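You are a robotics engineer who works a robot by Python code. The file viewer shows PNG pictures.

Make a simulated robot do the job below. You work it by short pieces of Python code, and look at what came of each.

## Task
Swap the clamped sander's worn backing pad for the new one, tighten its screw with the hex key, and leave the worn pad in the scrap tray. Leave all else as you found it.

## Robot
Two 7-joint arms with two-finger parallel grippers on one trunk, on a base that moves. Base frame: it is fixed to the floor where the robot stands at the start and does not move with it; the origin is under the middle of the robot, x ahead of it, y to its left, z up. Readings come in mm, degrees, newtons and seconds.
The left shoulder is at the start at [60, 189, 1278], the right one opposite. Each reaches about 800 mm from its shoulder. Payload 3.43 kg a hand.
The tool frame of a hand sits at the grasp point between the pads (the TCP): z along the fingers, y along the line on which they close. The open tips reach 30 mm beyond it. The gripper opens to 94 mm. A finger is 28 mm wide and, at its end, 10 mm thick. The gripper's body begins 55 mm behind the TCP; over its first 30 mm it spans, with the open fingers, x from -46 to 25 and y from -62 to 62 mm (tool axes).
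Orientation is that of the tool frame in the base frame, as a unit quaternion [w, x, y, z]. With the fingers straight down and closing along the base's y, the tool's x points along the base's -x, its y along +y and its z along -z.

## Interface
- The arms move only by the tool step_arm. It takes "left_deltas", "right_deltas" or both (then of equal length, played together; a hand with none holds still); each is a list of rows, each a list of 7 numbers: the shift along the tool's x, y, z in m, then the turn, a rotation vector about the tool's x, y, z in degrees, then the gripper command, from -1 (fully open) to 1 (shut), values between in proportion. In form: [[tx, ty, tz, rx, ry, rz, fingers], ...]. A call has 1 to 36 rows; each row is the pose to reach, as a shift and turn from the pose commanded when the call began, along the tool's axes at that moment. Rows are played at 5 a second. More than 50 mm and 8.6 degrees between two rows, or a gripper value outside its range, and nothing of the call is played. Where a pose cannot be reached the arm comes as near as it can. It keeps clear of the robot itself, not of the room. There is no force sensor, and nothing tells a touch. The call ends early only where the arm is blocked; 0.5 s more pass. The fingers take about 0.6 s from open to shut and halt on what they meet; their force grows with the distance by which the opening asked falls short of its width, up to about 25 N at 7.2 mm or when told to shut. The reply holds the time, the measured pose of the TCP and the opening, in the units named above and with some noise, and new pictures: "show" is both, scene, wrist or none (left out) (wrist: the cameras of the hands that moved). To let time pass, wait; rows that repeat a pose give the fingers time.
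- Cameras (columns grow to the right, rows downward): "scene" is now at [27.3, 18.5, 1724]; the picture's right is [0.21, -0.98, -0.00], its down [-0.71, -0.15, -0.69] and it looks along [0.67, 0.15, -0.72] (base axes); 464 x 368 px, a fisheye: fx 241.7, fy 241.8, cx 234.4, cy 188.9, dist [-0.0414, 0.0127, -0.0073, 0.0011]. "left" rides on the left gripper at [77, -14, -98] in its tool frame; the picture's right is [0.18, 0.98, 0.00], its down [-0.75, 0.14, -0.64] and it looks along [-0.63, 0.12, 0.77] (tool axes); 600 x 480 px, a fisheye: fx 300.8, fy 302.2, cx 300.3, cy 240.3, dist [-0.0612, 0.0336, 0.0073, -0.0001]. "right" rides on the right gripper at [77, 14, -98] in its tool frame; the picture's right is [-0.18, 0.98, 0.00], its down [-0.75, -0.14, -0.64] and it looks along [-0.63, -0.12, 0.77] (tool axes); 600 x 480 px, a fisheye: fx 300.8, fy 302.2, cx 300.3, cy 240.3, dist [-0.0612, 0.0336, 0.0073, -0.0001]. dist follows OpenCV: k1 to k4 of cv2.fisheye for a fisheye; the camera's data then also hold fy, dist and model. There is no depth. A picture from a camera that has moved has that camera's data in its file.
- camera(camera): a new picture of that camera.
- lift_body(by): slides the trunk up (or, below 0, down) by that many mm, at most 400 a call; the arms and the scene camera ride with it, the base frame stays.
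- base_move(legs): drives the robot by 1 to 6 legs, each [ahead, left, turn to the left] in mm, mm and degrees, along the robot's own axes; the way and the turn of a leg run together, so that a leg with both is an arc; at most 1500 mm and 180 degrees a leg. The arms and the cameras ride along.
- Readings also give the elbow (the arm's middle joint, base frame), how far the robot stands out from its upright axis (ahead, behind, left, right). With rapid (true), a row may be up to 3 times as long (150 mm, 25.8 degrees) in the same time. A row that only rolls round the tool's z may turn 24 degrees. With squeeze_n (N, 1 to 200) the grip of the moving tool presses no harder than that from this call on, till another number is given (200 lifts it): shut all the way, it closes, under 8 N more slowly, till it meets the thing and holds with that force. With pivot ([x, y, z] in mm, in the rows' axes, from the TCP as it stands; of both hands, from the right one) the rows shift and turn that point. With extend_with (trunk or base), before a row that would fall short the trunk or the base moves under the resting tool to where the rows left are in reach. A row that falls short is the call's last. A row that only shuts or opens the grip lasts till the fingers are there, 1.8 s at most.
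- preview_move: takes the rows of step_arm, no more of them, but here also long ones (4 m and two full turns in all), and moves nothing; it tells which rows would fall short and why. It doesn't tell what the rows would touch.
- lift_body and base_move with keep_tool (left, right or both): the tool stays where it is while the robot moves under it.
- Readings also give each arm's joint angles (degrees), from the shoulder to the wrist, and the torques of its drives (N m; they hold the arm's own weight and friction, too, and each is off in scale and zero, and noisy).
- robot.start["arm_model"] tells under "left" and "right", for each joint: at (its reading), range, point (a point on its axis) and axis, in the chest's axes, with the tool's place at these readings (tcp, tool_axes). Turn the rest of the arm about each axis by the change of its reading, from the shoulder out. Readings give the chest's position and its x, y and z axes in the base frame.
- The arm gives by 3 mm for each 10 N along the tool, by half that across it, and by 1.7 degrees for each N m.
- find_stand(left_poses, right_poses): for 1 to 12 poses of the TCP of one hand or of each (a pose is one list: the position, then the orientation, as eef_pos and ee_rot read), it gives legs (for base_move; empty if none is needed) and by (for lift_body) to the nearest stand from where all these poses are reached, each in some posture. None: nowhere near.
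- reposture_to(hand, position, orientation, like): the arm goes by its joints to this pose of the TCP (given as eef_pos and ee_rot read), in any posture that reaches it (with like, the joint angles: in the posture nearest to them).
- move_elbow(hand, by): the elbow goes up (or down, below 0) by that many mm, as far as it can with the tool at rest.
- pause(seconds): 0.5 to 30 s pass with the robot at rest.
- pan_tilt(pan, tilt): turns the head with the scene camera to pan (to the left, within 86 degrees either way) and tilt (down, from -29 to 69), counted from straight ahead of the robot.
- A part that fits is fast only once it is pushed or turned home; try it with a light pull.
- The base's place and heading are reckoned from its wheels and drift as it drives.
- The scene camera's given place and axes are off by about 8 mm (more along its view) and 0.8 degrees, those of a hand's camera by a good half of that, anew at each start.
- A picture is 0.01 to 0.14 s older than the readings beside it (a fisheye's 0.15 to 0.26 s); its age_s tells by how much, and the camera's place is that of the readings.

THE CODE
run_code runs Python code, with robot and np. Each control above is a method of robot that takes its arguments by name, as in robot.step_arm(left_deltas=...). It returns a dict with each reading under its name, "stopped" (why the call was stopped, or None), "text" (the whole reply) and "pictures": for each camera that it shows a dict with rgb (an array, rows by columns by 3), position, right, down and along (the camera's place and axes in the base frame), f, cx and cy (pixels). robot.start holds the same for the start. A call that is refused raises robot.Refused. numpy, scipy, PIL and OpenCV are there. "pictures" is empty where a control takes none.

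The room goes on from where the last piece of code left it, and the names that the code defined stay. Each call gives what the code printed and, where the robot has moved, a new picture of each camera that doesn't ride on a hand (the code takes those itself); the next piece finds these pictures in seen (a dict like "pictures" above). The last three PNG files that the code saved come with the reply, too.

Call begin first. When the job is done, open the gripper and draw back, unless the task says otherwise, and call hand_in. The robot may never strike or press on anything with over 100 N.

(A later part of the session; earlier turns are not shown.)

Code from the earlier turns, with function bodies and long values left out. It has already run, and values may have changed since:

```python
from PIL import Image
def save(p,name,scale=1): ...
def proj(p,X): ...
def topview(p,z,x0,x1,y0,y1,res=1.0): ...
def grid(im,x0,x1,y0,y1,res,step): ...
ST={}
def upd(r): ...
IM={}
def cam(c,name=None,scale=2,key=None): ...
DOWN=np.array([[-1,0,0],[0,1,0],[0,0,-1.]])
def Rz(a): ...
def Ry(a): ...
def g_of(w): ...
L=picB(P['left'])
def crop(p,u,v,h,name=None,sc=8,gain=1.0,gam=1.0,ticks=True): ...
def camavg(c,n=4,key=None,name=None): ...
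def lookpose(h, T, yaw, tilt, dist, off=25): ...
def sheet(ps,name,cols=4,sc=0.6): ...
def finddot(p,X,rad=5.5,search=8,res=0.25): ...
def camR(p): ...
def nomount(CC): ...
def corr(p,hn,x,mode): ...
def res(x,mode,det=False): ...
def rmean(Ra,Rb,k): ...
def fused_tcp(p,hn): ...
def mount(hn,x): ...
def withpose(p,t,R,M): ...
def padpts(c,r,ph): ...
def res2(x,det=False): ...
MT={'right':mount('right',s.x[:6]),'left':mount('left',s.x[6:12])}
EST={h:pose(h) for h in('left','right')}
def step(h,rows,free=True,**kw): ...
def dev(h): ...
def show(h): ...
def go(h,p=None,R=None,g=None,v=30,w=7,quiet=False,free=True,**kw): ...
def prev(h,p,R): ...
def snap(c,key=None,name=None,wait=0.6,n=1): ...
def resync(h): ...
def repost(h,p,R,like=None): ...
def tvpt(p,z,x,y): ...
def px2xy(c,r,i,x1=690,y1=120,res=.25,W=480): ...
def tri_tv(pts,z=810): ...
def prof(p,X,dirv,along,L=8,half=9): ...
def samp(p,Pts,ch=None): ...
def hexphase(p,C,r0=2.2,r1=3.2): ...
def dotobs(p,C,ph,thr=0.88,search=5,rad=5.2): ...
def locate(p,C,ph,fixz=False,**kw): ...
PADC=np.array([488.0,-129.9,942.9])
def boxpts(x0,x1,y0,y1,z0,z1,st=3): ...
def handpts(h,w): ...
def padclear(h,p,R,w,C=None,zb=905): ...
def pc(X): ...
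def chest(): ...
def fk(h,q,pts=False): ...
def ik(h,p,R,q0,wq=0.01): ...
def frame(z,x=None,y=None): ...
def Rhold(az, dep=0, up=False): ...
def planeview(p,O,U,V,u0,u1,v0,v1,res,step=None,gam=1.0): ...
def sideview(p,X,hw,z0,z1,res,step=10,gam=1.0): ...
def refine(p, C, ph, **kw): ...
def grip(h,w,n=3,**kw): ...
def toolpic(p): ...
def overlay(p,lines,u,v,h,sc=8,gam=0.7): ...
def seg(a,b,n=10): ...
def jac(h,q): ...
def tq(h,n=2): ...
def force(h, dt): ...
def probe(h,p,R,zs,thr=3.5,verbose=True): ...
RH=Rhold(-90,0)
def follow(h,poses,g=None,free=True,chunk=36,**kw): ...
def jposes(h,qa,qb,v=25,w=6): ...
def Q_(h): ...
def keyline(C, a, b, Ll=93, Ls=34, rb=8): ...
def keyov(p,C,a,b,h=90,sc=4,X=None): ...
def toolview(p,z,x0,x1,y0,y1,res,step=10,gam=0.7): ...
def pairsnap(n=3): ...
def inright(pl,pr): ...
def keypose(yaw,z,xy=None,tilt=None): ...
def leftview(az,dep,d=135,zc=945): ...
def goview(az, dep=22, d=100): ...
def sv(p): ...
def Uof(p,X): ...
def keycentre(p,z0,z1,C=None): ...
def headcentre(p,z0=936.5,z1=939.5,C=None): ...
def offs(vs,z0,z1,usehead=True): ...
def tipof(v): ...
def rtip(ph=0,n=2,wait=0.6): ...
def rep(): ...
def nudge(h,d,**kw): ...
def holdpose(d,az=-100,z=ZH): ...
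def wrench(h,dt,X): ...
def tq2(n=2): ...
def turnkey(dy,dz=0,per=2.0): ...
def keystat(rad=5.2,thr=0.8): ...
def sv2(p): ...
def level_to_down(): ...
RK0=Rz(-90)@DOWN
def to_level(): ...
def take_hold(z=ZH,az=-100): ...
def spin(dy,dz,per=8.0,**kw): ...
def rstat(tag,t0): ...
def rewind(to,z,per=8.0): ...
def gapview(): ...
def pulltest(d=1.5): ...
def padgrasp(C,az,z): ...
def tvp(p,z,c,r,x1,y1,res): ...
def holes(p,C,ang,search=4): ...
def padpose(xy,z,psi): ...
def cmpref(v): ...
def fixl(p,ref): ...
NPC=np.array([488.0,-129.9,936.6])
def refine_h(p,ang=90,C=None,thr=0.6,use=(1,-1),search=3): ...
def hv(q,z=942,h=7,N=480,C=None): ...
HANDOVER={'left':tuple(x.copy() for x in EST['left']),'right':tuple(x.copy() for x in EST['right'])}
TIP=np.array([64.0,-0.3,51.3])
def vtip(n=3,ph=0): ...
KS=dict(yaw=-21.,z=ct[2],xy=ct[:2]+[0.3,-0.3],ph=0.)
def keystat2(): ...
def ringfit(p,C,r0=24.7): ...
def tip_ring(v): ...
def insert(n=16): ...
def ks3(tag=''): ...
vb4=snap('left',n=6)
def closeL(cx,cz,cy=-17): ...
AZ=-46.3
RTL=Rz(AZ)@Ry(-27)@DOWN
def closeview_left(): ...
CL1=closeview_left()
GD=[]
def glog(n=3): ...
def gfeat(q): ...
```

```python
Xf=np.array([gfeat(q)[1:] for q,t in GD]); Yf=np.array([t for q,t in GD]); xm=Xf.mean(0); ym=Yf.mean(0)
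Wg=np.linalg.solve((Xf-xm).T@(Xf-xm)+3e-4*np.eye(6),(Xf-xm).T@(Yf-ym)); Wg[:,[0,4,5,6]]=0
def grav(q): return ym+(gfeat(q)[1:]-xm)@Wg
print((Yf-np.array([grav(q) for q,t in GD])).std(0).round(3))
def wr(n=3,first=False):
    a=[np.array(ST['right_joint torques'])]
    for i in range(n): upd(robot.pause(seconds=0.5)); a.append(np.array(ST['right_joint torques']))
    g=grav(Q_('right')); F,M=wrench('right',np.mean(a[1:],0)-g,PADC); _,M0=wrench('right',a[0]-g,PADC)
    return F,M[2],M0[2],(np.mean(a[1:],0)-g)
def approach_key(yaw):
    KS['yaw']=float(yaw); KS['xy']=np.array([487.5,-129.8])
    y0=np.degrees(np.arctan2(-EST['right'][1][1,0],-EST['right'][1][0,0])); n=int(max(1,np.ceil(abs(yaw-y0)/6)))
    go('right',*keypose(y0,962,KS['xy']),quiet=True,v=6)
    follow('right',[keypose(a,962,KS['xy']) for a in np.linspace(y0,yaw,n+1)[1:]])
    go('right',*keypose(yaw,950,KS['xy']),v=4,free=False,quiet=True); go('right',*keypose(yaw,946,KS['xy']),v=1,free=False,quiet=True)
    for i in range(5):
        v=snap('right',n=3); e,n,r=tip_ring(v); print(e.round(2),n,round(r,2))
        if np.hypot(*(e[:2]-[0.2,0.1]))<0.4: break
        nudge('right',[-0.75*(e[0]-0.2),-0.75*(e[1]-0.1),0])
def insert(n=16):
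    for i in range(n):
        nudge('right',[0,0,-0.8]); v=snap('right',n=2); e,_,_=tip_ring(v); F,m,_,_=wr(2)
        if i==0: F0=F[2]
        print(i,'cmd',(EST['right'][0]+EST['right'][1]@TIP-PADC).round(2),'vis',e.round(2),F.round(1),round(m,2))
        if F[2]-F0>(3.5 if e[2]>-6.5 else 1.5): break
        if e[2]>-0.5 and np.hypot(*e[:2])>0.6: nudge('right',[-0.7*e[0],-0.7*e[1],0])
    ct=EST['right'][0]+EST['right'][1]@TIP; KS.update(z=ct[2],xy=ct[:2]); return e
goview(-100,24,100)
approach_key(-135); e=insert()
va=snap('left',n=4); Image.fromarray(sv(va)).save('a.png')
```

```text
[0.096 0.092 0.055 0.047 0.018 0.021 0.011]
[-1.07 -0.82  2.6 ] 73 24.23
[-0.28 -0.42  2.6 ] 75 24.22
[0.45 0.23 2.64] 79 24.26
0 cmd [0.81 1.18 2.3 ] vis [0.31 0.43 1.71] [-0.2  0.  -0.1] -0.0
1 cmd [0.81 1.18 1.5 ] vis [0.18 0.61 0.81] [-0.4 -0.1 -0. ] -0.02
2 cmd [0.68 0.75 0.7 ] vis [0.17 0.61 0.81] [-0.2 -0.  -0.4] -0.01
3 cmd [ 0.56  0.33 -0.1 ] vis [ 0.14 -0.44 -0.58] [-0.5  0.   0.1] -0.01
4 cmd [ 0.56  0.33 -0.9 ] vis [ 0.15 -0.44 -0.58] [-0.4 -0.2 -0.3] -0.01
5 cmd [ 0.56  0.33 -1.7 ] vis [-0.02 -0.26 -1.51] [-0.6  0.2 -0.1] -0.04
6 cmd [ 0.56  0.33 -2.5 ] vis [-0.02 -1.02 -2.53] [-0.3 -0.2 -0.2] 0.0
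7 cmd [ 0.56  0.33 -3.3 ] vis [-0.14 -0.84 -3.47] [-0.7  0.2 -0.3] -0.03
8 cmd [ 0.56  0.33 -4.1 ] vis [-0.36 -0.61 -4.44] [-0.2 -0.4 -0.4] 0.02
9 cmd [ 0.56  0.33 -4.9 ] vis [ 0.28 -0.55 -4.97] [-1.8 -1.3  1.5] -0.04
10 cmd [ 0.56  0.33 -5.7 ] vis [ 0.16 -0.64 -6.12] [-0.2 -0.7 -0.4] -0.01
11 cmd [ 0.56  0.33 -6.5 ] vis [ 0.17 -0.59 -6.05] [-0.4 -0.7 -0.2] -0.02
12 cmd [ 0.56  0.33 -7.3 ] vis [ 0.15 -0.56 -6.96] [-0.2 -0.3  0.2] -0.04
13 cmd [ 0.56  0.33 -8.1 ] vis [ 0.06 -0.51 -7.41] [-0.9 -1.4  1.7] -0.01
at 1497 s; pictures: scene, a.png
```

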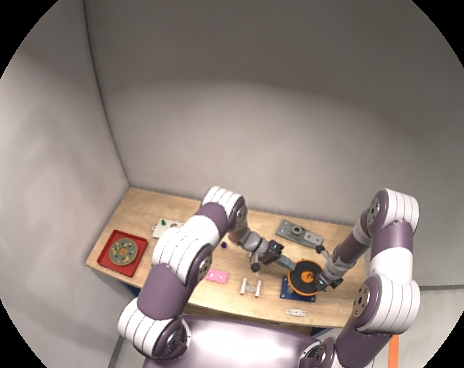

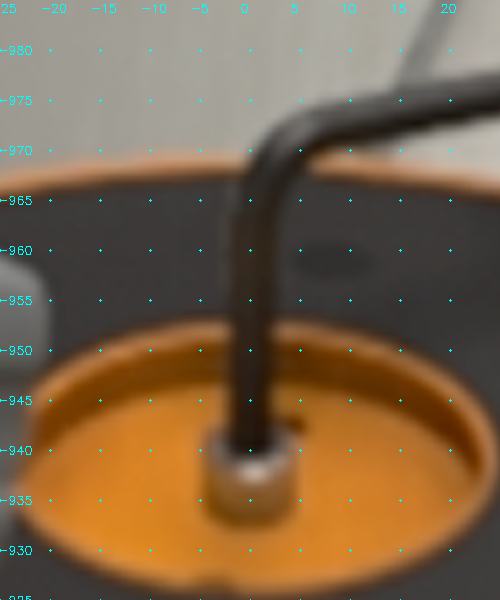

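```python
KS['xy']=KS['xy']+[-0.1,-0.3]
REC=[]
def ks4(tag='',n=3):
    F,m,m0,d=wr(n); v=snap('right',wait=0,n=1); e,_,_=tip_ring(v); l=cam('left')
    try:
        hs=[Y for s,uv,sc,Y in holes(v,NPC,90+KS.get('pa',0),3) if s!=0]; dd=hs[0]-hs[1]; pa=np.degrees(np.arctan2(dd[1],dd[0]))-90
    except Exception: pa=np.nan
    print(tag,'yaw %.0f'%KS['yaw'],'pad %.0f'%pa,'tip',e.round(1),'F',F.round(1),'Mz %.2f first %.2f'%(m,m0),'t7 %.2f'%d[6],'w',ST['right_grip_width'])
    REC.append(dict(yaw=KS['yaw'],m=m,pa=pa,l=l['rgb'],r=v['rgb'])); return m,pa
ks4()
for i in range(8):
    turnkey(4); m,pa=ks4()
    if abs(m)>1.2 or abs(pa)>5: break
```

```text
yaw -135 pad 1 tip [ 0.  -0.5 -7.4] F [-0.5 -1.   1.1] Mz -0.00 first 0.07 t7 -0.02 w 4.0
 yaw -131 pad 0 tip [ 0.3 -0.9 -7.6] F [-2.9  1.4  2.7] Mz -0.28 first -0.22 t7 -0.08 w 4.0
 yaw -127 pad 1 tip [ 0.  -0.6 -7.5] F [-2.4  2.6  1.8] Mz -0.44 first -0.63 t7 -0.22 w 3.9
 yaw -123 pad 1 tip [ 0.3 -0.7 -7.4] F [-1.4  2.6  2. ] Mz -0.35 first -0.52 t7 -0.19 w 3.9
 yaw -119 pad 1 tip [ 0.1 -0.6 -7.4] F [-3.5  1.3  3.2] Mz -0.38 first -0.44 t7 -0.14 w 3.9
 yaw -115 pad 2 tip [ 0.2 -0.6 -7.3] F [-2.4  2.5  1.5] Mz -0.42 first -0.43 t7 -0.21 w 4.0
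 yaw -111 pad 1 tip [ 0.1 -0.6 -7.3] F [-3.8  1.6  3.1] Mz -0.41 first -0.36 t7 -0.14 w 4.0
 yaw -107 pad 6 tip [ 0.2 -0.6 -7.3] F [-4.6  1.4  3.8] Mz -0.47 first -0.35 t7 -0.16 w 4.0
at 1515 s; pictures: scene
```

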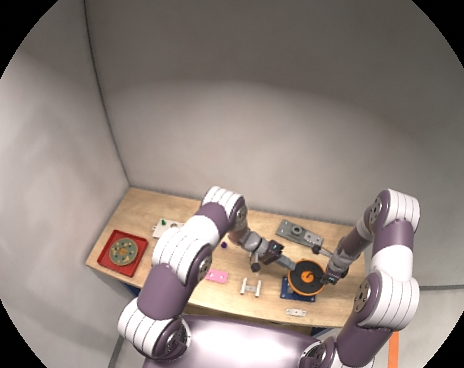

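```python
def lview(rgb):
    p=dict(va); p['rgb']=rgb; return p
ims=[topview(lview(REC[i]['l']),936,458,518,-160,-100,0.2) for i in(0,-1)]
for i in range(14):
    turnkey(8); m,pa=ks4()
    if abs(m)>1.2 or abs(m)<0.08: break
ims.append(topview(lview(REC[-1]['l']),936,458,518,-160,-100,0.2))
sheet(ims,'a.png',3,1.0)
idx=np.linspace(0,len(REC)-1,6).astype(int)
sheet([sideview(lview(REC[i]['l']),PADC,7,928,948,0.06,2,0.8) for i in idx],'b.png',6,1.0); print([REC[i]['yaw'] for i in idx])
```

```text
yaw -99 pad 1 tip [ 0.1 -0.5 -7.3] F [-3.8  1.8  3. ] Mz -0.43 first -0.47 t7 -0.17 w 3.9
 yaw -91 pad -9 tip [ 0.5 -0.6 -7.5] F [-3.5  1.3  2.2] Mz -0.33 first -0.27 t7 -0.11 w 3.9
 yaw -83 pad -5 tip [ 0.5 -0.7 -7.6] F [-2.8 -1.1  4. ] Mz -0.36 first -0.41 t7 -0.17 w 4.1
 yaw -75 pad -1 tip [ 0.6 -0.6 -7.5] F [-2.2 -1.1  2.4] Mz -0.24 first -0.43 t7 -0.08 w 4.1
 yaw -67 pad 3 tip [ 0.6 -0.6 -7.7] F [-1.7 -1.1  4.2] Mz -0.28 first -0.30 t7 -0.15 w 4.1
 yaw -59 pad 1 tip [ 0.7 -0.5 -7.7] F [-2.2  1.2  2.5] Mz -0.24 first -0.29 t7 -0.16 w 3.7
 yaw -51 pad 1 tip [ 0.9 -0.4 -7.9] F [-2.7 -0.5  3.4] Mz -0.25 first -0.21 t7 -0.10 w 3.7
 yaw -43 pad 1 tip [ 0.7 -0.4 -7.9] F [-3.5  0.8  0.2] Mz -0.19 first -0.17 t7 -0.07 w 3.7
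 yaw -35 pad -0 tip [ 0.9 -0.2 -7.9] F [-4.1 -0.6  0.5] Mz -0.16 first -0.29 t7 0.02 w 3.7
 yaw -27 pad -0 tip [ 0.8 -0.1 -7.9] F [-3.2 -0.   1.6] Mz -0.12 first -0.39 t7 -0.03 w 3.7
 yaw -19 pad 1 tip [ 0.8  0.  -7.8] F [-2.2 -1.3  0.7] Mz -0.12 first -0.27 t7 0.01 w 3.7
 yaw -11 pad 1 tip [ 0.7 -0.1 -7.8] F [-1.5 -0.3  0.4] Mz -0.09 first -0.19 t7 -0.05 w 3.7
 yaw -3 pad 1 tip [ 0.6  0.1 -7.9] F [-2.5 -0.5  1.9] Mz -0.04 first -0.15 t7 -0.00 w 3.7
[-135.0, -119.0, -99.0, -67.0, -35.0, -3.0]
at 1549 s; pictures: scene, a.png, b.png
```

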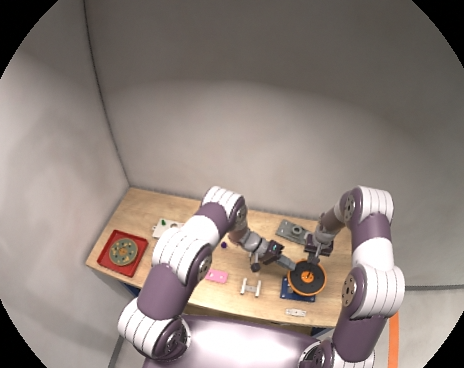

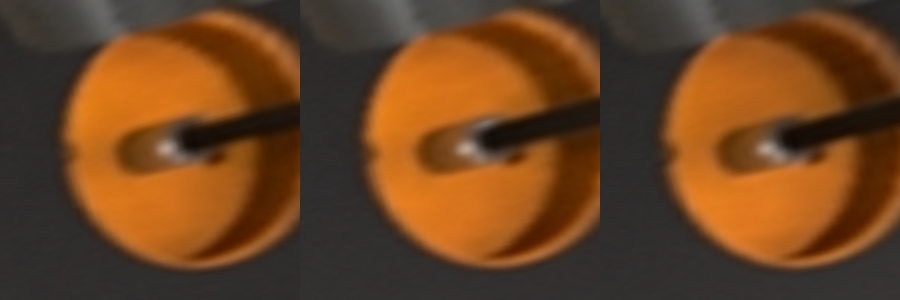

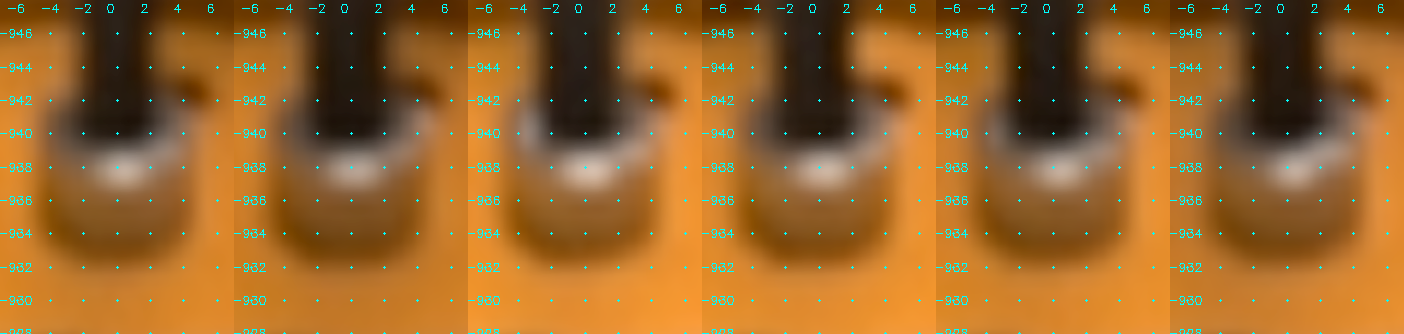

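```python
KS['xy']=KS['xy']+[0.3,0]
CUR=[]; STORED=0
for i in range(14):
    turnkey(-10,per=2.5); m,pa=ks4(); CUR.append((KS['yaw'],m))
    if abs(m)>1.2: break
```

```text
yaw -13 pad 1 tip [ 0.9  0.3 -8. ] F [-1.6 -0.6  0.2] Mz -0.01 first -0.01 t7 0.05 w 3.7
 yaw -23 pad 1 tip [ 1.1  0.3 -8. ] F [-0.4  0.7 -0.1] Mz 0.09 first 0.31 t7 0.05 w 4.0
 yaw -33 pad 0 tip [ 1.2  0.1 -8. ] F [-4.1  0.8  1. ] Mz 0.06 first 0.25 t7 0.15 w 4.0
 yaw -43 pad 1 tip [ 1.1 -0.2 -7.9] F [-2.7  1.1  0.4] Mz 0.08 first 0.17 t7 0.14 w 3.8
 yaw -53 pad 1 tip [ 1.  -0.4 -7.7] F [-0.8  1.4 -0.1] Mz 0.19 first 0.17 t7 0.17 w 4.0
 yaw -63 pad 2 tip [ 1.3 -0.4 -7.6] F [-2.4  2.5  3.4] Mz 0.12 first 0.20 t7 0.18 w 3.9
 yaw -73 pad 1 tip [ 1.4 -0.5 -7.6] F [-0.9 -0.8  3.1] Mz 0.24 first 0.40 t7 0.31 w 4.1
 yaw -83 pad -5 tip [ 1.4 -0.8 -7.6] F [-0.7  0.5  2.8] Mz 0.24 first 0.48 t7 0.29 w 4.1
 yaw -93 pad -5 tip [ 0.9 -0.9 -7.6] F [ 0.7 -2.   3.6] Mz 0.31 first 0.24 t7 0.26 w 4.1
 yaw -103 pad 6 tip [ 1.  -0.9 -7.4] F [-0.5  0.1  3.8] Mz 0.31 first 0.36 t7 0.35 w 4.1
 yaw -113 pad 2 tip [ 0.8 -1.  -7.4] F [ 0.7 -0.8  3.5] Mz 0.42 first 0.40 t7 0.36 w 4.1
 yaw -123 pad 2 tip [ 0.8 -1.  -7.2] F [ 1.5 -0.8  2.8] Mz 0.46 first 0.58 t7 0.35 w 4.1
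 yaw -133 pad 1 tip [ 0.7 -1.1 -7.3] F [ 2.5 -0.1  3.3] Mz 0.48 first 0.68 t7 0.35 w 4.1
 yaw -143 pad 1 tip [ 0.7 -1.1 -7.2] F [ 3.1 -1.1  3.2] Mz 0.57 first 0.59 t7 0.39 w 4.1
at 1587 s; pictures: scene
```

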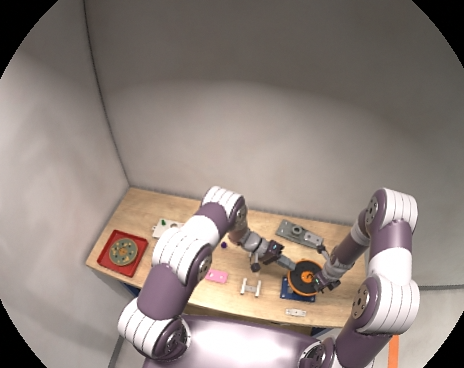

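```python
def pullout():
    for i in range(3):
        go('right',*keypose(KS['yaw'],KS['z']+3.5*(i+1),KS['xy']),v=1.5,free=False,quiet=True)
turnkey(6); ks4('unloaded'); y_out=KS['yaw']
pullout()
goview(-75,24,110)
approach_key(y_out+180); e=insert()
va=snap('left',n=4); Image.fromarray(sv(va)).save('a.png')
```

```text
unloaded yaw -137 pad 1 tip [ 0.1 -0.6 -7.6] F [-1.1 -0.8  3. ] Mz 0.01 first 0.06 t7 0.03 w 3.8
[-0.27  0.89  2.95] 75 24.35
[0.84 0.07 3.04] 74 24.28
[-0.25  0.34  3.  ] 75 24.42
[0.8  0.02 3.05] 74 24.22
[0.8  0.02 3.03] 74 24.23
0 cmd [-1.2  -0.54  2.3 ] vis [-0.38 -0.21  2.12] [-0.4  0.3 -0.1] 0.02
1 cmd [-1.2  -0.54  1.5 ] vis [-0.48  0.26  1.17] [-0.5 -0.2 -0.1] -0.0
2 cmd [-1.2  -0.54  0.7 ] vis [-0.54  0.18  0.14] [-0.8  0.2  0.1] 0.04
3 cmd [-1.2  -0.54 -0.1 ] vis [-0.62  0.1  -0.98] [ 0.1  0.  -0.2] -0.03
4 cmd [-1.2  -0.54 -0.9 ] vis [-0.6   0.1  -0.99] [-0.6 -0.2  0.1] 0.02
5 cmd [-1.2  -0.54 -1.7 ] vis [-0.63 -0.04 -2.03] [-0.6 -0.2  0. ] 0.01
6 cmd [-1.2  -0.54 -2.5 ] vis [-0.77  0.45 -3.01] [-0.5 -0.  -0. ] 0.02
7 cmd [-1.2  -0.54 -3.3 ] vis [-0.69 -0.07 -3.99] [-1.   0.1  0.2] 0.04
8 cmd [-1.2  -0.54 -4.1 ] vis [-0.71 -0.07 -3.98] [-0.5 -0.  -0.6] 0.02
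9 cmd [-1.2  -0.54 -4.9 ] vis [-0.33 -0.4  -4.6 ] [0.8 1.9 2.1] 0.0
10 cmd [-1.2  -0.54 -5.7 ] vis [ 0.02 -0.33 -4.99] [2.9 2.9 2.1] 0.0
11 cmd [-1.2  -0.54 -6.5 ] vis [ 0.03 -0.22 -5.07] [2.4 2.6 4.2] 0.0
at 1635 s; pictures: scene, a.png
```

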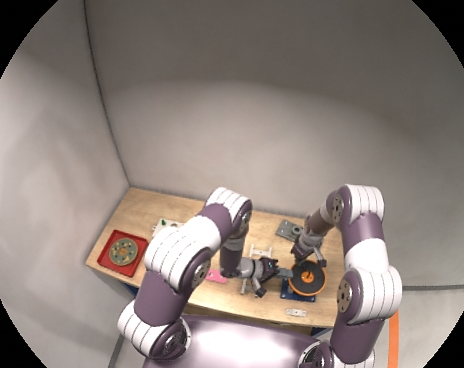

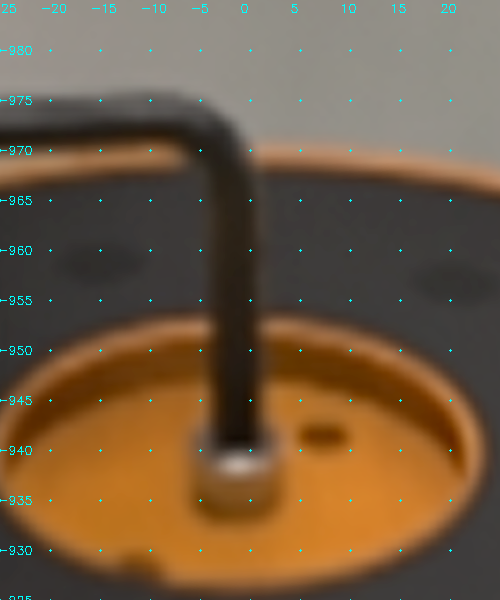

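```python
def istat():
    v=snap('right',n=2); e,_,_=tip_ring(v); F,m,_,_=wr(2); print('cmd',(EST['right'][0]+EST['right'][1]@TIP-PADC).round(2),'vis',e.round(2),F.round(1),round(m,2)); return e,F
nudge('right',[0.8,0.6,0]); e,F=istat()
if e[2]>-6.0:
    nudge('right',[0.5,0.3,0]); e,F=istat()
```

```text
cmd [-0.4   0.06 -6.5 ] vis [ 0.14 -0.08 -7.24] [-1.4 -0.9  0.3] 0.07
at 1637 s; pictures: scene
```

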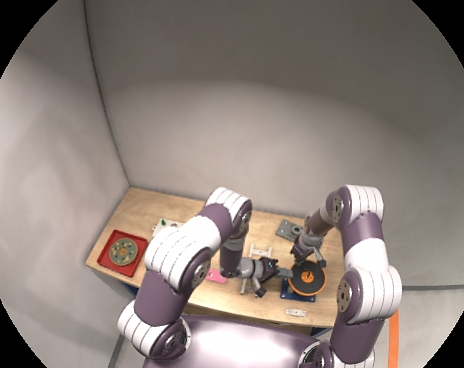

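```python
nudge('right',[0,0,-0.9]); istat(); nudge('right',[0,0,-0.8]); istat()
ct=EST['right'][0]+EST['right'][1]@TIP; KS.update(z=ct[2],xy=ct[:2]+[0.2,0])
CUR2=[]; mx=0
for i in range(12):
    turnkey(-10,per=2.5); m,pa=ks4(); CUR2.append((KS['yaw'],m)); mx=max(mx,m)
    if abs(m)>1.4 or ST['right_grip_width']>5.5 or (i>2 and m<0.5*mx): break
va=snap('left',n=4); Image.fromarray(np.hstack([sv(va),crop({'rgb':REC[-1]['r']},270,110,100,None,3)])).save('a.png')
```

```text
cmd [-0.4   0.06 -7.4 ] vis [ 0.03  0.16 -7.47] [ 0.2 -1.   1.5] -0.0
cmd [-0.4   0.06 -8.2 ] vis [-0.08  0.18 -7.6 ] [-0.1 -0.4  2.8] 0.04
 yaw 33 pad 0 tip [-0.3  0.6 -7.5] F [-3.5  2.4  4.3] Mz 0.62 first 0.63 t7 0.37 w 4.0
 yaw 23 pad 0 tip [-0.2  0.5 -7.2] F [-3.   3.7  5.3] Mz 0.67 first 0.88 t7 0.38 w 4.0
 yaw 13 pad -0 tip [-3.7  8.7 -6.6] F [-11.1  31.4   5.4] Mz 2.85 first 2.71 t7 0.74 w 8.2
at 1649 s; pictures: scene, a.png
```

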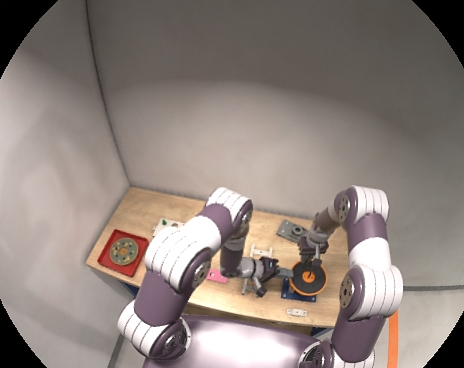

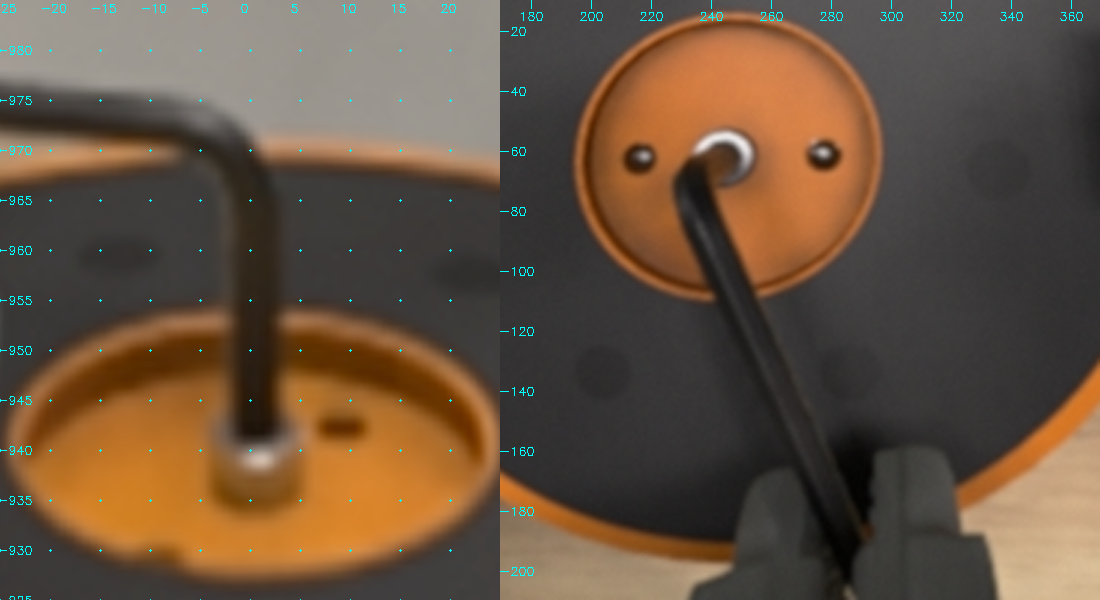

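```python
for i in range(8):
    turnkey(3 if i<3 else 1.5,per=1.5); m,pa=ks4()
    if m<0.1: break
va=snap('left',n=4); Image.fromarray(np.hstack([sv(va),crop({'rgb':REC[-1]['r']},270,110,100,None,3)])).save('a.png')
```

```text
yaw 16 pad 0 tip [-2.6  6.  -7.1] F [-9.4 24.5  2.9] Mz 2.44 first 2.44 t7 0.78 w 6.8
 yaw 19 pad 0 tip [-1.5  3.  -7.1] F [-5.1 13.   3.6] Mz 1.62 first 1.75 t7 0.73 w 5.5
 yaw 22 pad 0 tip [-0.5  0.9 -7.3] F [-4.3  3.9  5.8] Mz 0.89 first 0.87 t7 0.56 w 4.5
 yaw 24 pad 0 tip [-0.2  0.2 -7.3] F [-2.1  1.2  3.7] Mz 0.41 first 0.36 t7 0.29 w 3.9
 yaw 25 pad 0 tip [ 0.1 -0.4 -7.4] F [-1.4  0.3  2.6] Mz 0.15 first 0.11 t7 0.09 w 3.8
 yaw 26 pad 0 tip [ 0.1 -0.2 -7.5] F [-0.3 -0.2  3.4] Mz 0.05 first -0.08 t7 0.05 w 3.8
at 1662 s; pictures: scene, a.png
```

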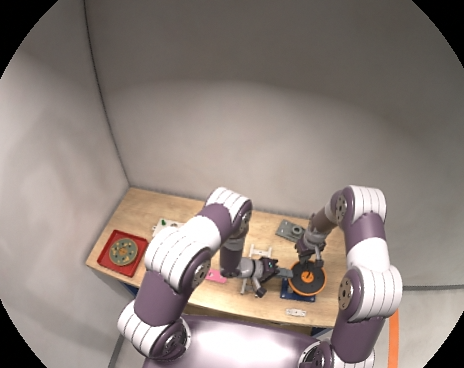

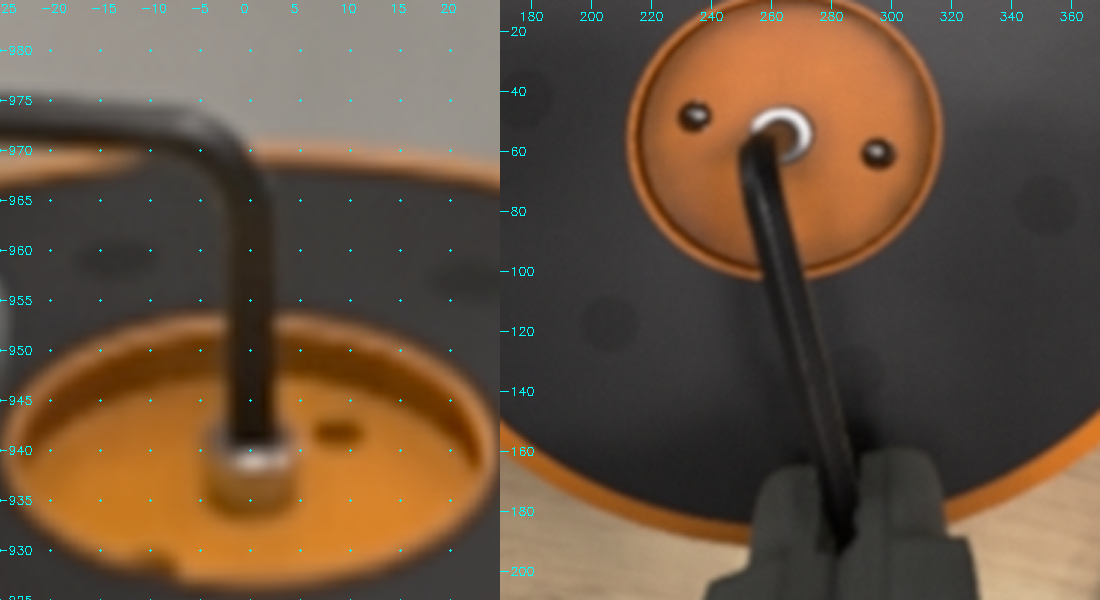

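```python
turnkey(1.5); ks4()
for i in range(3):
    go('right',*keypose(KS['yaw'],KS['z']+3.5*(i+1),KS['xy']),v=1.5,free=False,quiet=True); F,m,_,_=wr(1); print(F.round(1),round(m,2),ST['right_grip_width'])
go('right',*keypose(KS['yaw'],990,KS['xy']),v=8,quiet=True)
IM['final_l']=snap('left',n=4)
goview(-92,22,150); go('left',[500,100,1000],Rhold(-90,8),quiet=True)
go('left',[520,190,975],RH); grip('left',60)
go('right',[470,20,1040],Rz(120)@DOWN,quiet=True)
hp,hR=HANDOVER['right']
go('right',hp+[0,0,20],hR,quiet=True); go('right',hp,hR,v=5)
pr,pl=pairsnap()
a=planeview(inright(pl,pr),[0,0,0],[1,0,0],[0,0,-1],-40,80,-60,0,0.125,10,0.7)
Image.fromarray(a).save('a.png'); Image.fromarray(toolview(pr,17.6,-40,80,-30,30,0.2)).save('b.png')
Image.fromarray(sv(IM['final_l'])).save('c.png')
```

```text
yaw 28 pad 0 tip [ 0.1 -0.3 -7.6] F [-0.6  0.1  2.1] Mz 0.02 first -0.03 t7 -0.00 w 3.8
[-2.   0.4 -0.9] 0.08 3.8
[-1.1  0.   0.4] 0.05 3.8
[-0.1 -0.2 -0. ] 0.01 3.8
left cmd [520.1 190.1 975.2] z [-0. -1.  0.] y [-0. -0. -1.] dev [0.42 0.4  1.4 ] [-0.14  0.03 -0.18] w 0.0 q [21.6, 85.6, 18.4, 59.4, -111.1, -96.2, 105.2] t 1676.0
right cmd [463.3 108.4 997.6] z [ 0.001  0.    -1.   ] y [ 0.002 -1.    -0.   ] dev [-0.25 -0.13 -0.  ] [ 0.05 -0.22  0.07] w 3.8 q [-36.8, 39.4, 28.9, 86.9, -0.3, 24.4, -142.8] t 1685.0
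at 1686 s; pictures: scene, a.png, b.png, c.png
```

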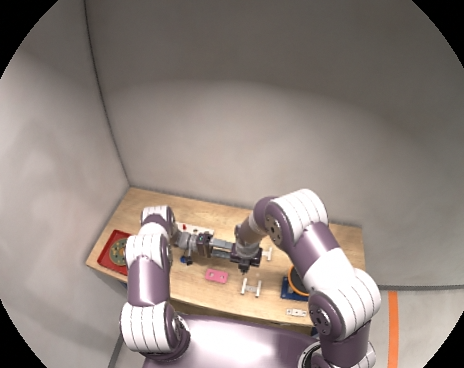

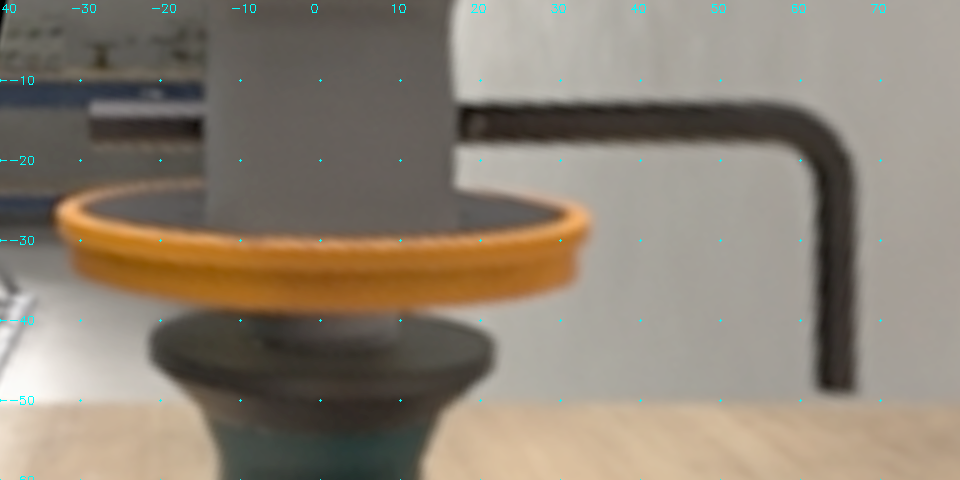

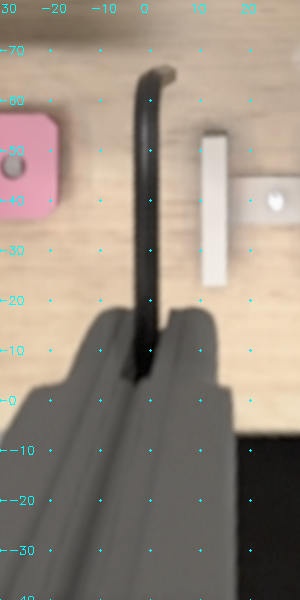

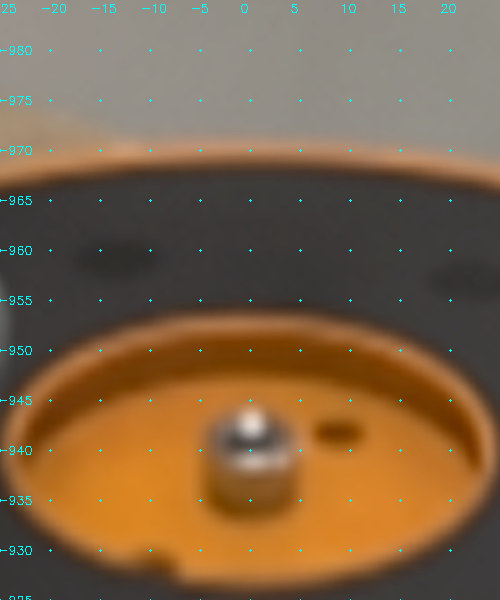

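```python
grip('left',22)
go('left',[500.3,175,982],RH,v=10,quiet=True); go('left',[500.3,148,982],RH,v=6)
pl=snap('left',n=3)
Image.fromarray(toolview(pl,39.5,-35,80,-30,40,0.125)).save('a.png')
```

```text
left cmd [500.4 147.9 981.9] z [-0.    -1.     0.001] y [ 0.    -0.001 -1.   ] dev [ 0.68 -0.62 -0.79] [-0.22 -0.02 -0.09] w 21.5 q [16.8, 79.8, 23.4, 67.4, -106.8, -93.0, 99.1] t 1689.1
at 1690 s; pictures: scene, a.png
```

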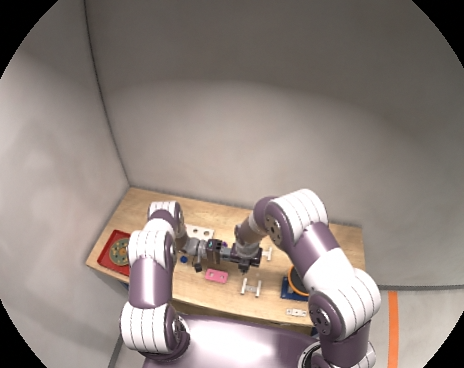

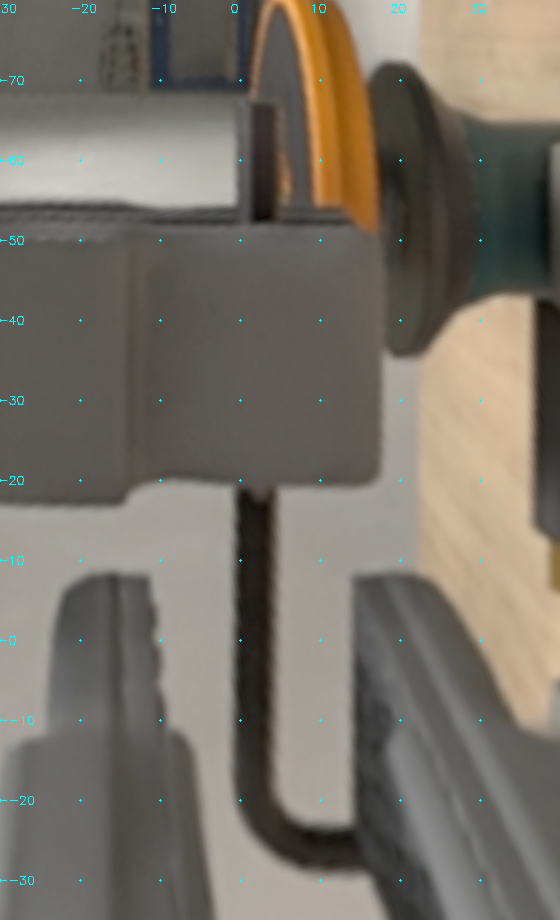

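```python
go('left',[498.9,147.9,980.1],RH,free=False,quiet=True)
go('left',[498.9,130.2,980.1],RH,v=5,free=False)
pl=snap('left',n=2); a=toolview(pl,21.5,-30,80,-30,40,0.2)
print(grip('left',0,n=5)); print(grip('right',24,n=4),ST['left_grip_width'])
go('right',[463.3,108.4,1050],hR,v=10,quiet=True)
pl=snap('left',n=2); Image.fromarray(np.hstack([a,toolview(pl,21.5,-30,80,-30,40,0.2)])).save('a.png')
go('right',[500,108,1070],hR,quiet=True); pr=snap('right',n=2)
tl_,Rl=EST['left']; Image.fromarray(keyov(pr,tl_+Rl@[-27.3,0,21.5],Rl[:,0],Rl[:,1],80,4)).save('b.png')
go('right',[450,-100,1090],Rz(60)@DOWN,quiet=True); go('right',[400,-280,1100],DOWN)
```

```text
left cmd [498.9 130.2 980.1] z [ 0. -1.  0.] y [-0.  0. -1.] dev [1.17 0.39 0.7 ] [-0.31  0.08 -0.05] w 21.5 q [14.3, 79.4, 24.2, 68.3, -104.5, -92.3, 97.9] t 1691.6
4.8
23.8 4.8
right cmd [ 400.  -279.9 1099.9] z [ 0.  0. -1.] y [0. 1. 0.] dev [ 0.08  0.59 -0.44] [ 0.1  -0.02 -0.06] w 23.8 q [28.8, 9.2, 32.3, 114.5, 0.6, 24.0, -29.2] t 1705.5
at 1706 s; pictures: scene, a.png, b.png
```

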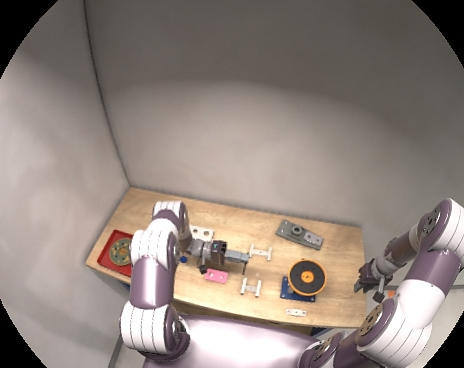

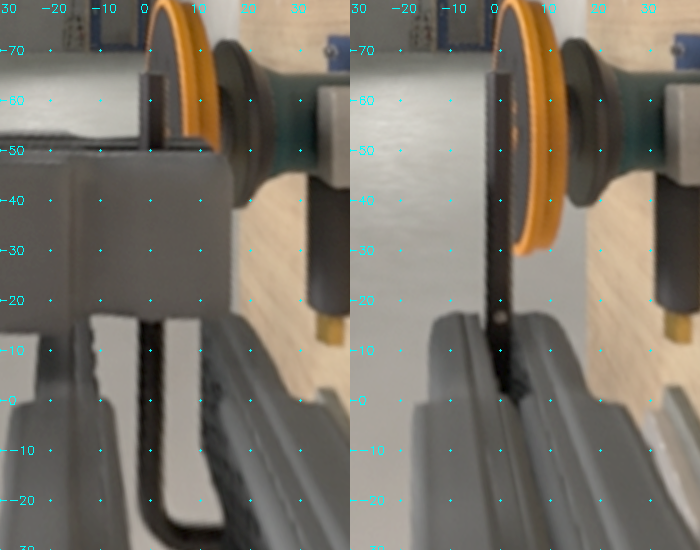

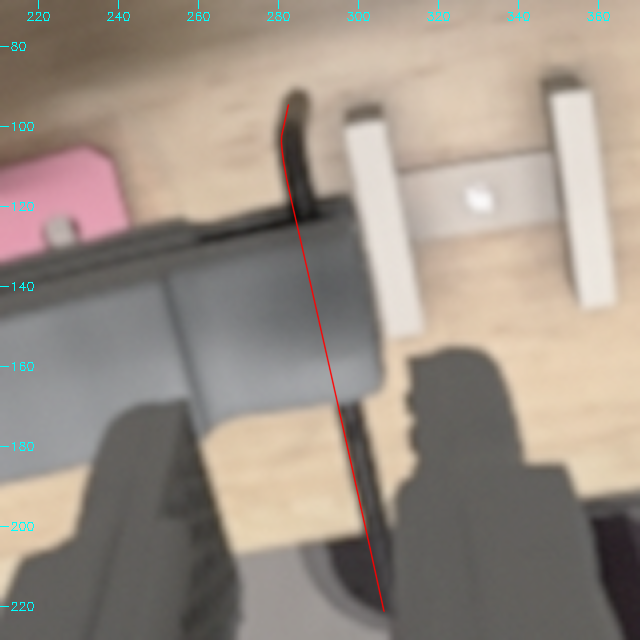

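```python
ok=level_to_down(); print(ok,ST['left_grip_width'])
if ok and ST['left_grip_width']>3:
    go('left',[600,70,980],RK0,quiet=True)
    go('left',[622.6,44.2,900],RK0,v=15,quiet=True)
    go('left',[622.6,44.2,854],RK0,v=10,quiet=True); go('left',[622.6,44.2,850],RK0,v=2)
    pa=snap('left',n=2); pac=withpose(pa,*pa['cmd'],MT['left'])
    Image.fromarray(grid(topview(pac,810.6,590,680,0,120,0.2),590,680,0,120,0.2,10)).save('a.png')
```

```text
left cmd [ 610.5  104.1 1015.1] z [ 0.736 -0.212 -0.643] y [ 0.091  0.972 -0.216] dev [ 0.6  -0.35  0.37] [ 0.13 -0.02 -0.12] w 4.8 q [-16.0, 39.3, 37.6, 94.7, -0.3, -41.6, 16.3] t 1711.3
left cmd [ 518.1  128.5 1057.8] z [ 0.003  0.001 -1.   ] y [-0.005  1.     0.001] dev [ 0.48 -0.81  0.27] [0.07 0.14 0.11] w 4.8 q [-16.5, 33.1, 21.3, 96.4, -0.1, 29.1, 16.8] t 1713.6
True 4.8
left cmd [622.6  44.2 850. ] z [ 0.  0. -1.] y [ 1.  0. -0.] dev [1.   0.41 0.8 ] [-0.2  -0.12  0.21] w 4.8 q [-22.0, 91.2, 5.6, 39.6, 0.2, 43.2, -68.3] t 1720.7
at 1721 s; pictures: scene, a.png
```

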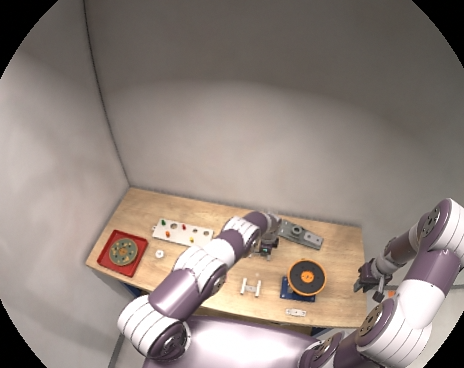

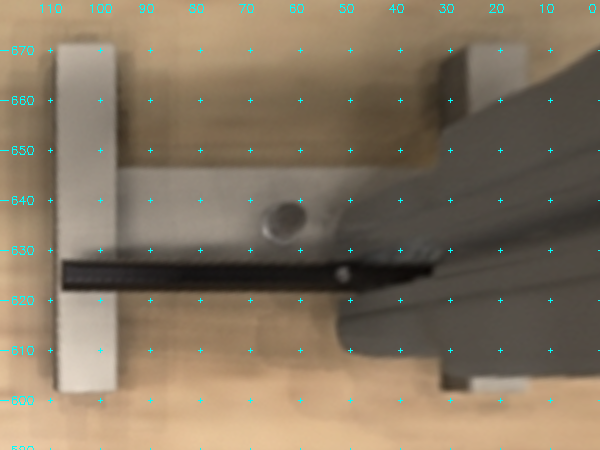

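```python
o=probe('left',[622.2,44.2],RK0,np.arange(840,830,-1.),thr=1.6)
zc=o[-1][0]+o[-1][1]/3.8; print('contact',zc)
if zc<837:
    go('left',[622.2,44.2,zc+0.2],RK0,free=False,quiet=True)
    print(grip('left',13,n=4))
    go('left',[622.2,44.2,852],RK0,v=5,free=False,quiet=True)
    go('left',[622.6,70,920],RK0,v=15,quiet=True)
    grip('left',94)
    pa=snap('left',n=2)
    Image.fromarray(grid(topview(pa,814,590,680,0,120,0.2),590,680,0,120,0.2,10)).save('a.png')
```

```text
840.0 [ 2.13  0.7  -0.  ] [ 0.13 -0.07 -0.15  0.28  0.04 -0.02  0.04] [ 0.4 -0.4 -0.6]
839.0 [ 1.13  0.33 -1.  ] [ 0.06 -0.15 -0.04  0.25  0.02 -0.02 -0.04] [ 0.5 -0.3 -0.7]
838.0 [ 0.83  0.83 -0.3 ] [-0.15  0.28 -0.07 -0.02  0.03  0.04  0.  ] [-0.2  0.4  0.6]
837.0 [-0.21  0.37  0.3 ] [ 0.12 -0.09  0.16  0.26  0.04 -0.04 -0.02] [ 0.5 -0.4 -0.5]
836.0 [ 1.29 -0.43 -0.7 ] [ 0.08 -0.11  0.18  0.14 -0.   -0.02 -0.02] [ 0.4 -0.3 -0.4]
835.0 [ 1.29 -0.43  0.3 ] [ 0.07  0.06 -0.11  0.18  0.   -0.02  0.01] [ 0.1 -0.2 -0.1]
834.0 [ 0.3  -0.59  1.4 ] [-0.27  1.31  0.67  0.64  0.12 -0.02 -0.02] [0.2 0.5 2.4]
contact 834.6301422582045
12.7
at 1737 s; pictures: scene, a.png
```

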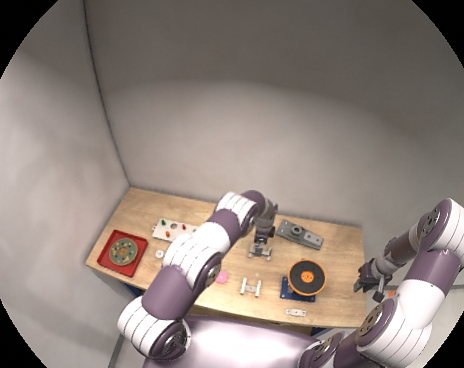

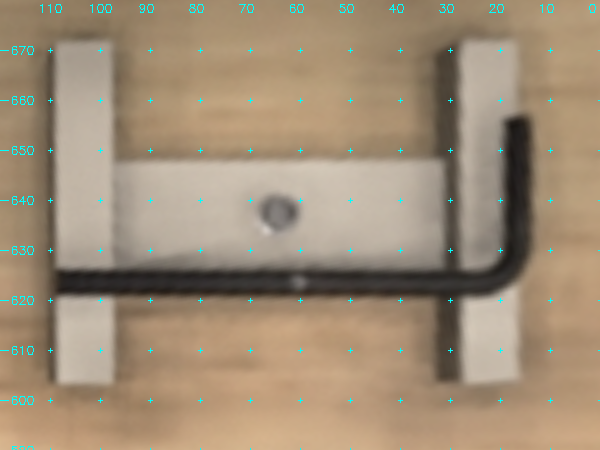

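```python
go('left',[560,110,1050],Rz(-50)@DOWN,quiet=True)
go('left',[430,150,1155],DOWN,quiet=True)
grip('right',94)
go('right',[400,-170,1120],DOWN,quiet=True)
fl=snap('left',n=2); fr=snap('right',n=2,wait=0)
a=topview(L,805,320,880,-320,850,1.0); b=topview(fl,805,320,880,-320,850,1.0)
Image.fromarray(np.vstack([a,b])).save('a.png'); save(fr,'b.png',2)
go('right',[390,-300,1130],DOWN,quiet=True); go('left',[410,260,1155],DOWN,quiet=True)
show('left');show('right')
```

```text
left cmd [ 410.   259.9 1155.1] z [-0. -0. -1.] y [ 0.  1. -0.] dev [ 0.16 -0.87  0.61] [-0.07  0.12 -0.06] w 93.9 q [4.0, 0.8, 25.0, 122.2, 0.2, 32.0, -4.4] t 1746.3
right cmd [ 389.8 -300.  1129.9] z [-0.     0.001 -1.   ] y [0.    1.    0.001] dev [-1.57 -0.14 -0.63] [ 0.24  0.15 -0.06] w 94.1 q [33.0, 6.1, 29.3, 114.9, 0.2, 29.7, -32.9] t 1746.3
at 1746 s; pictures: scene, a.png, b.png
```

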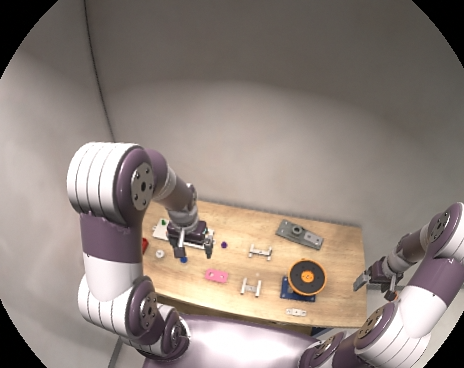

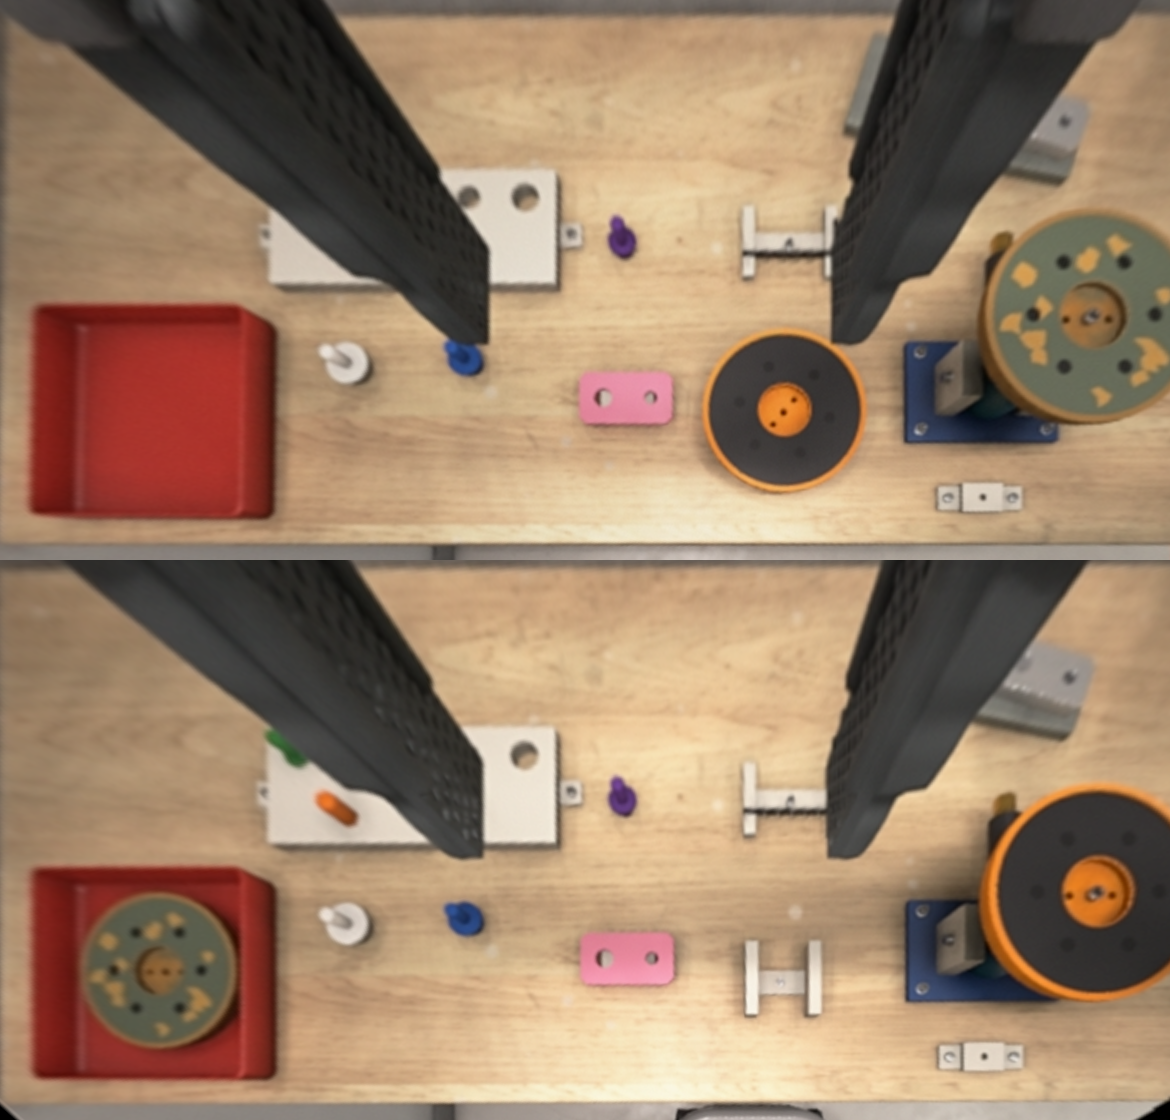

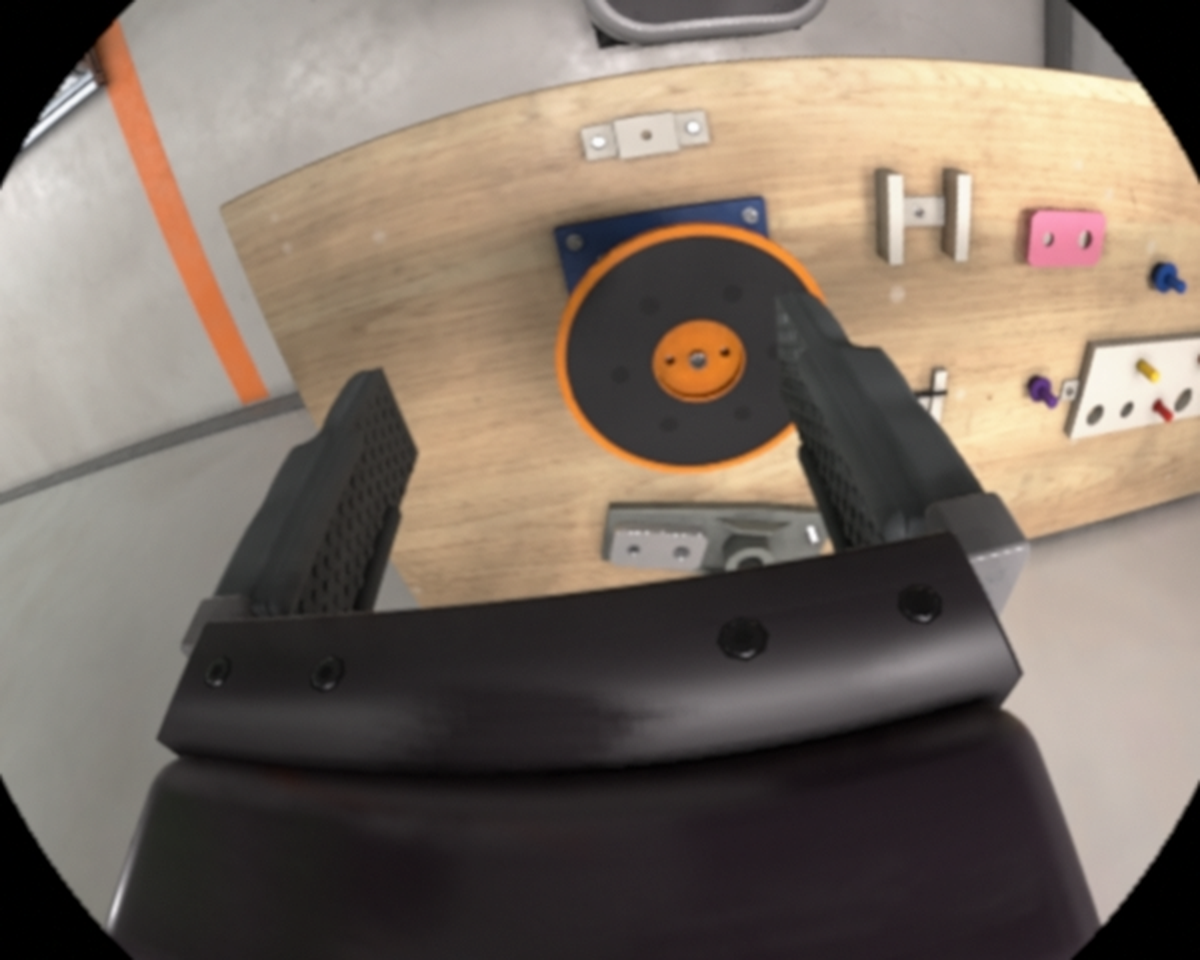

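Request:
hand_in()

```text
Handed in.
```

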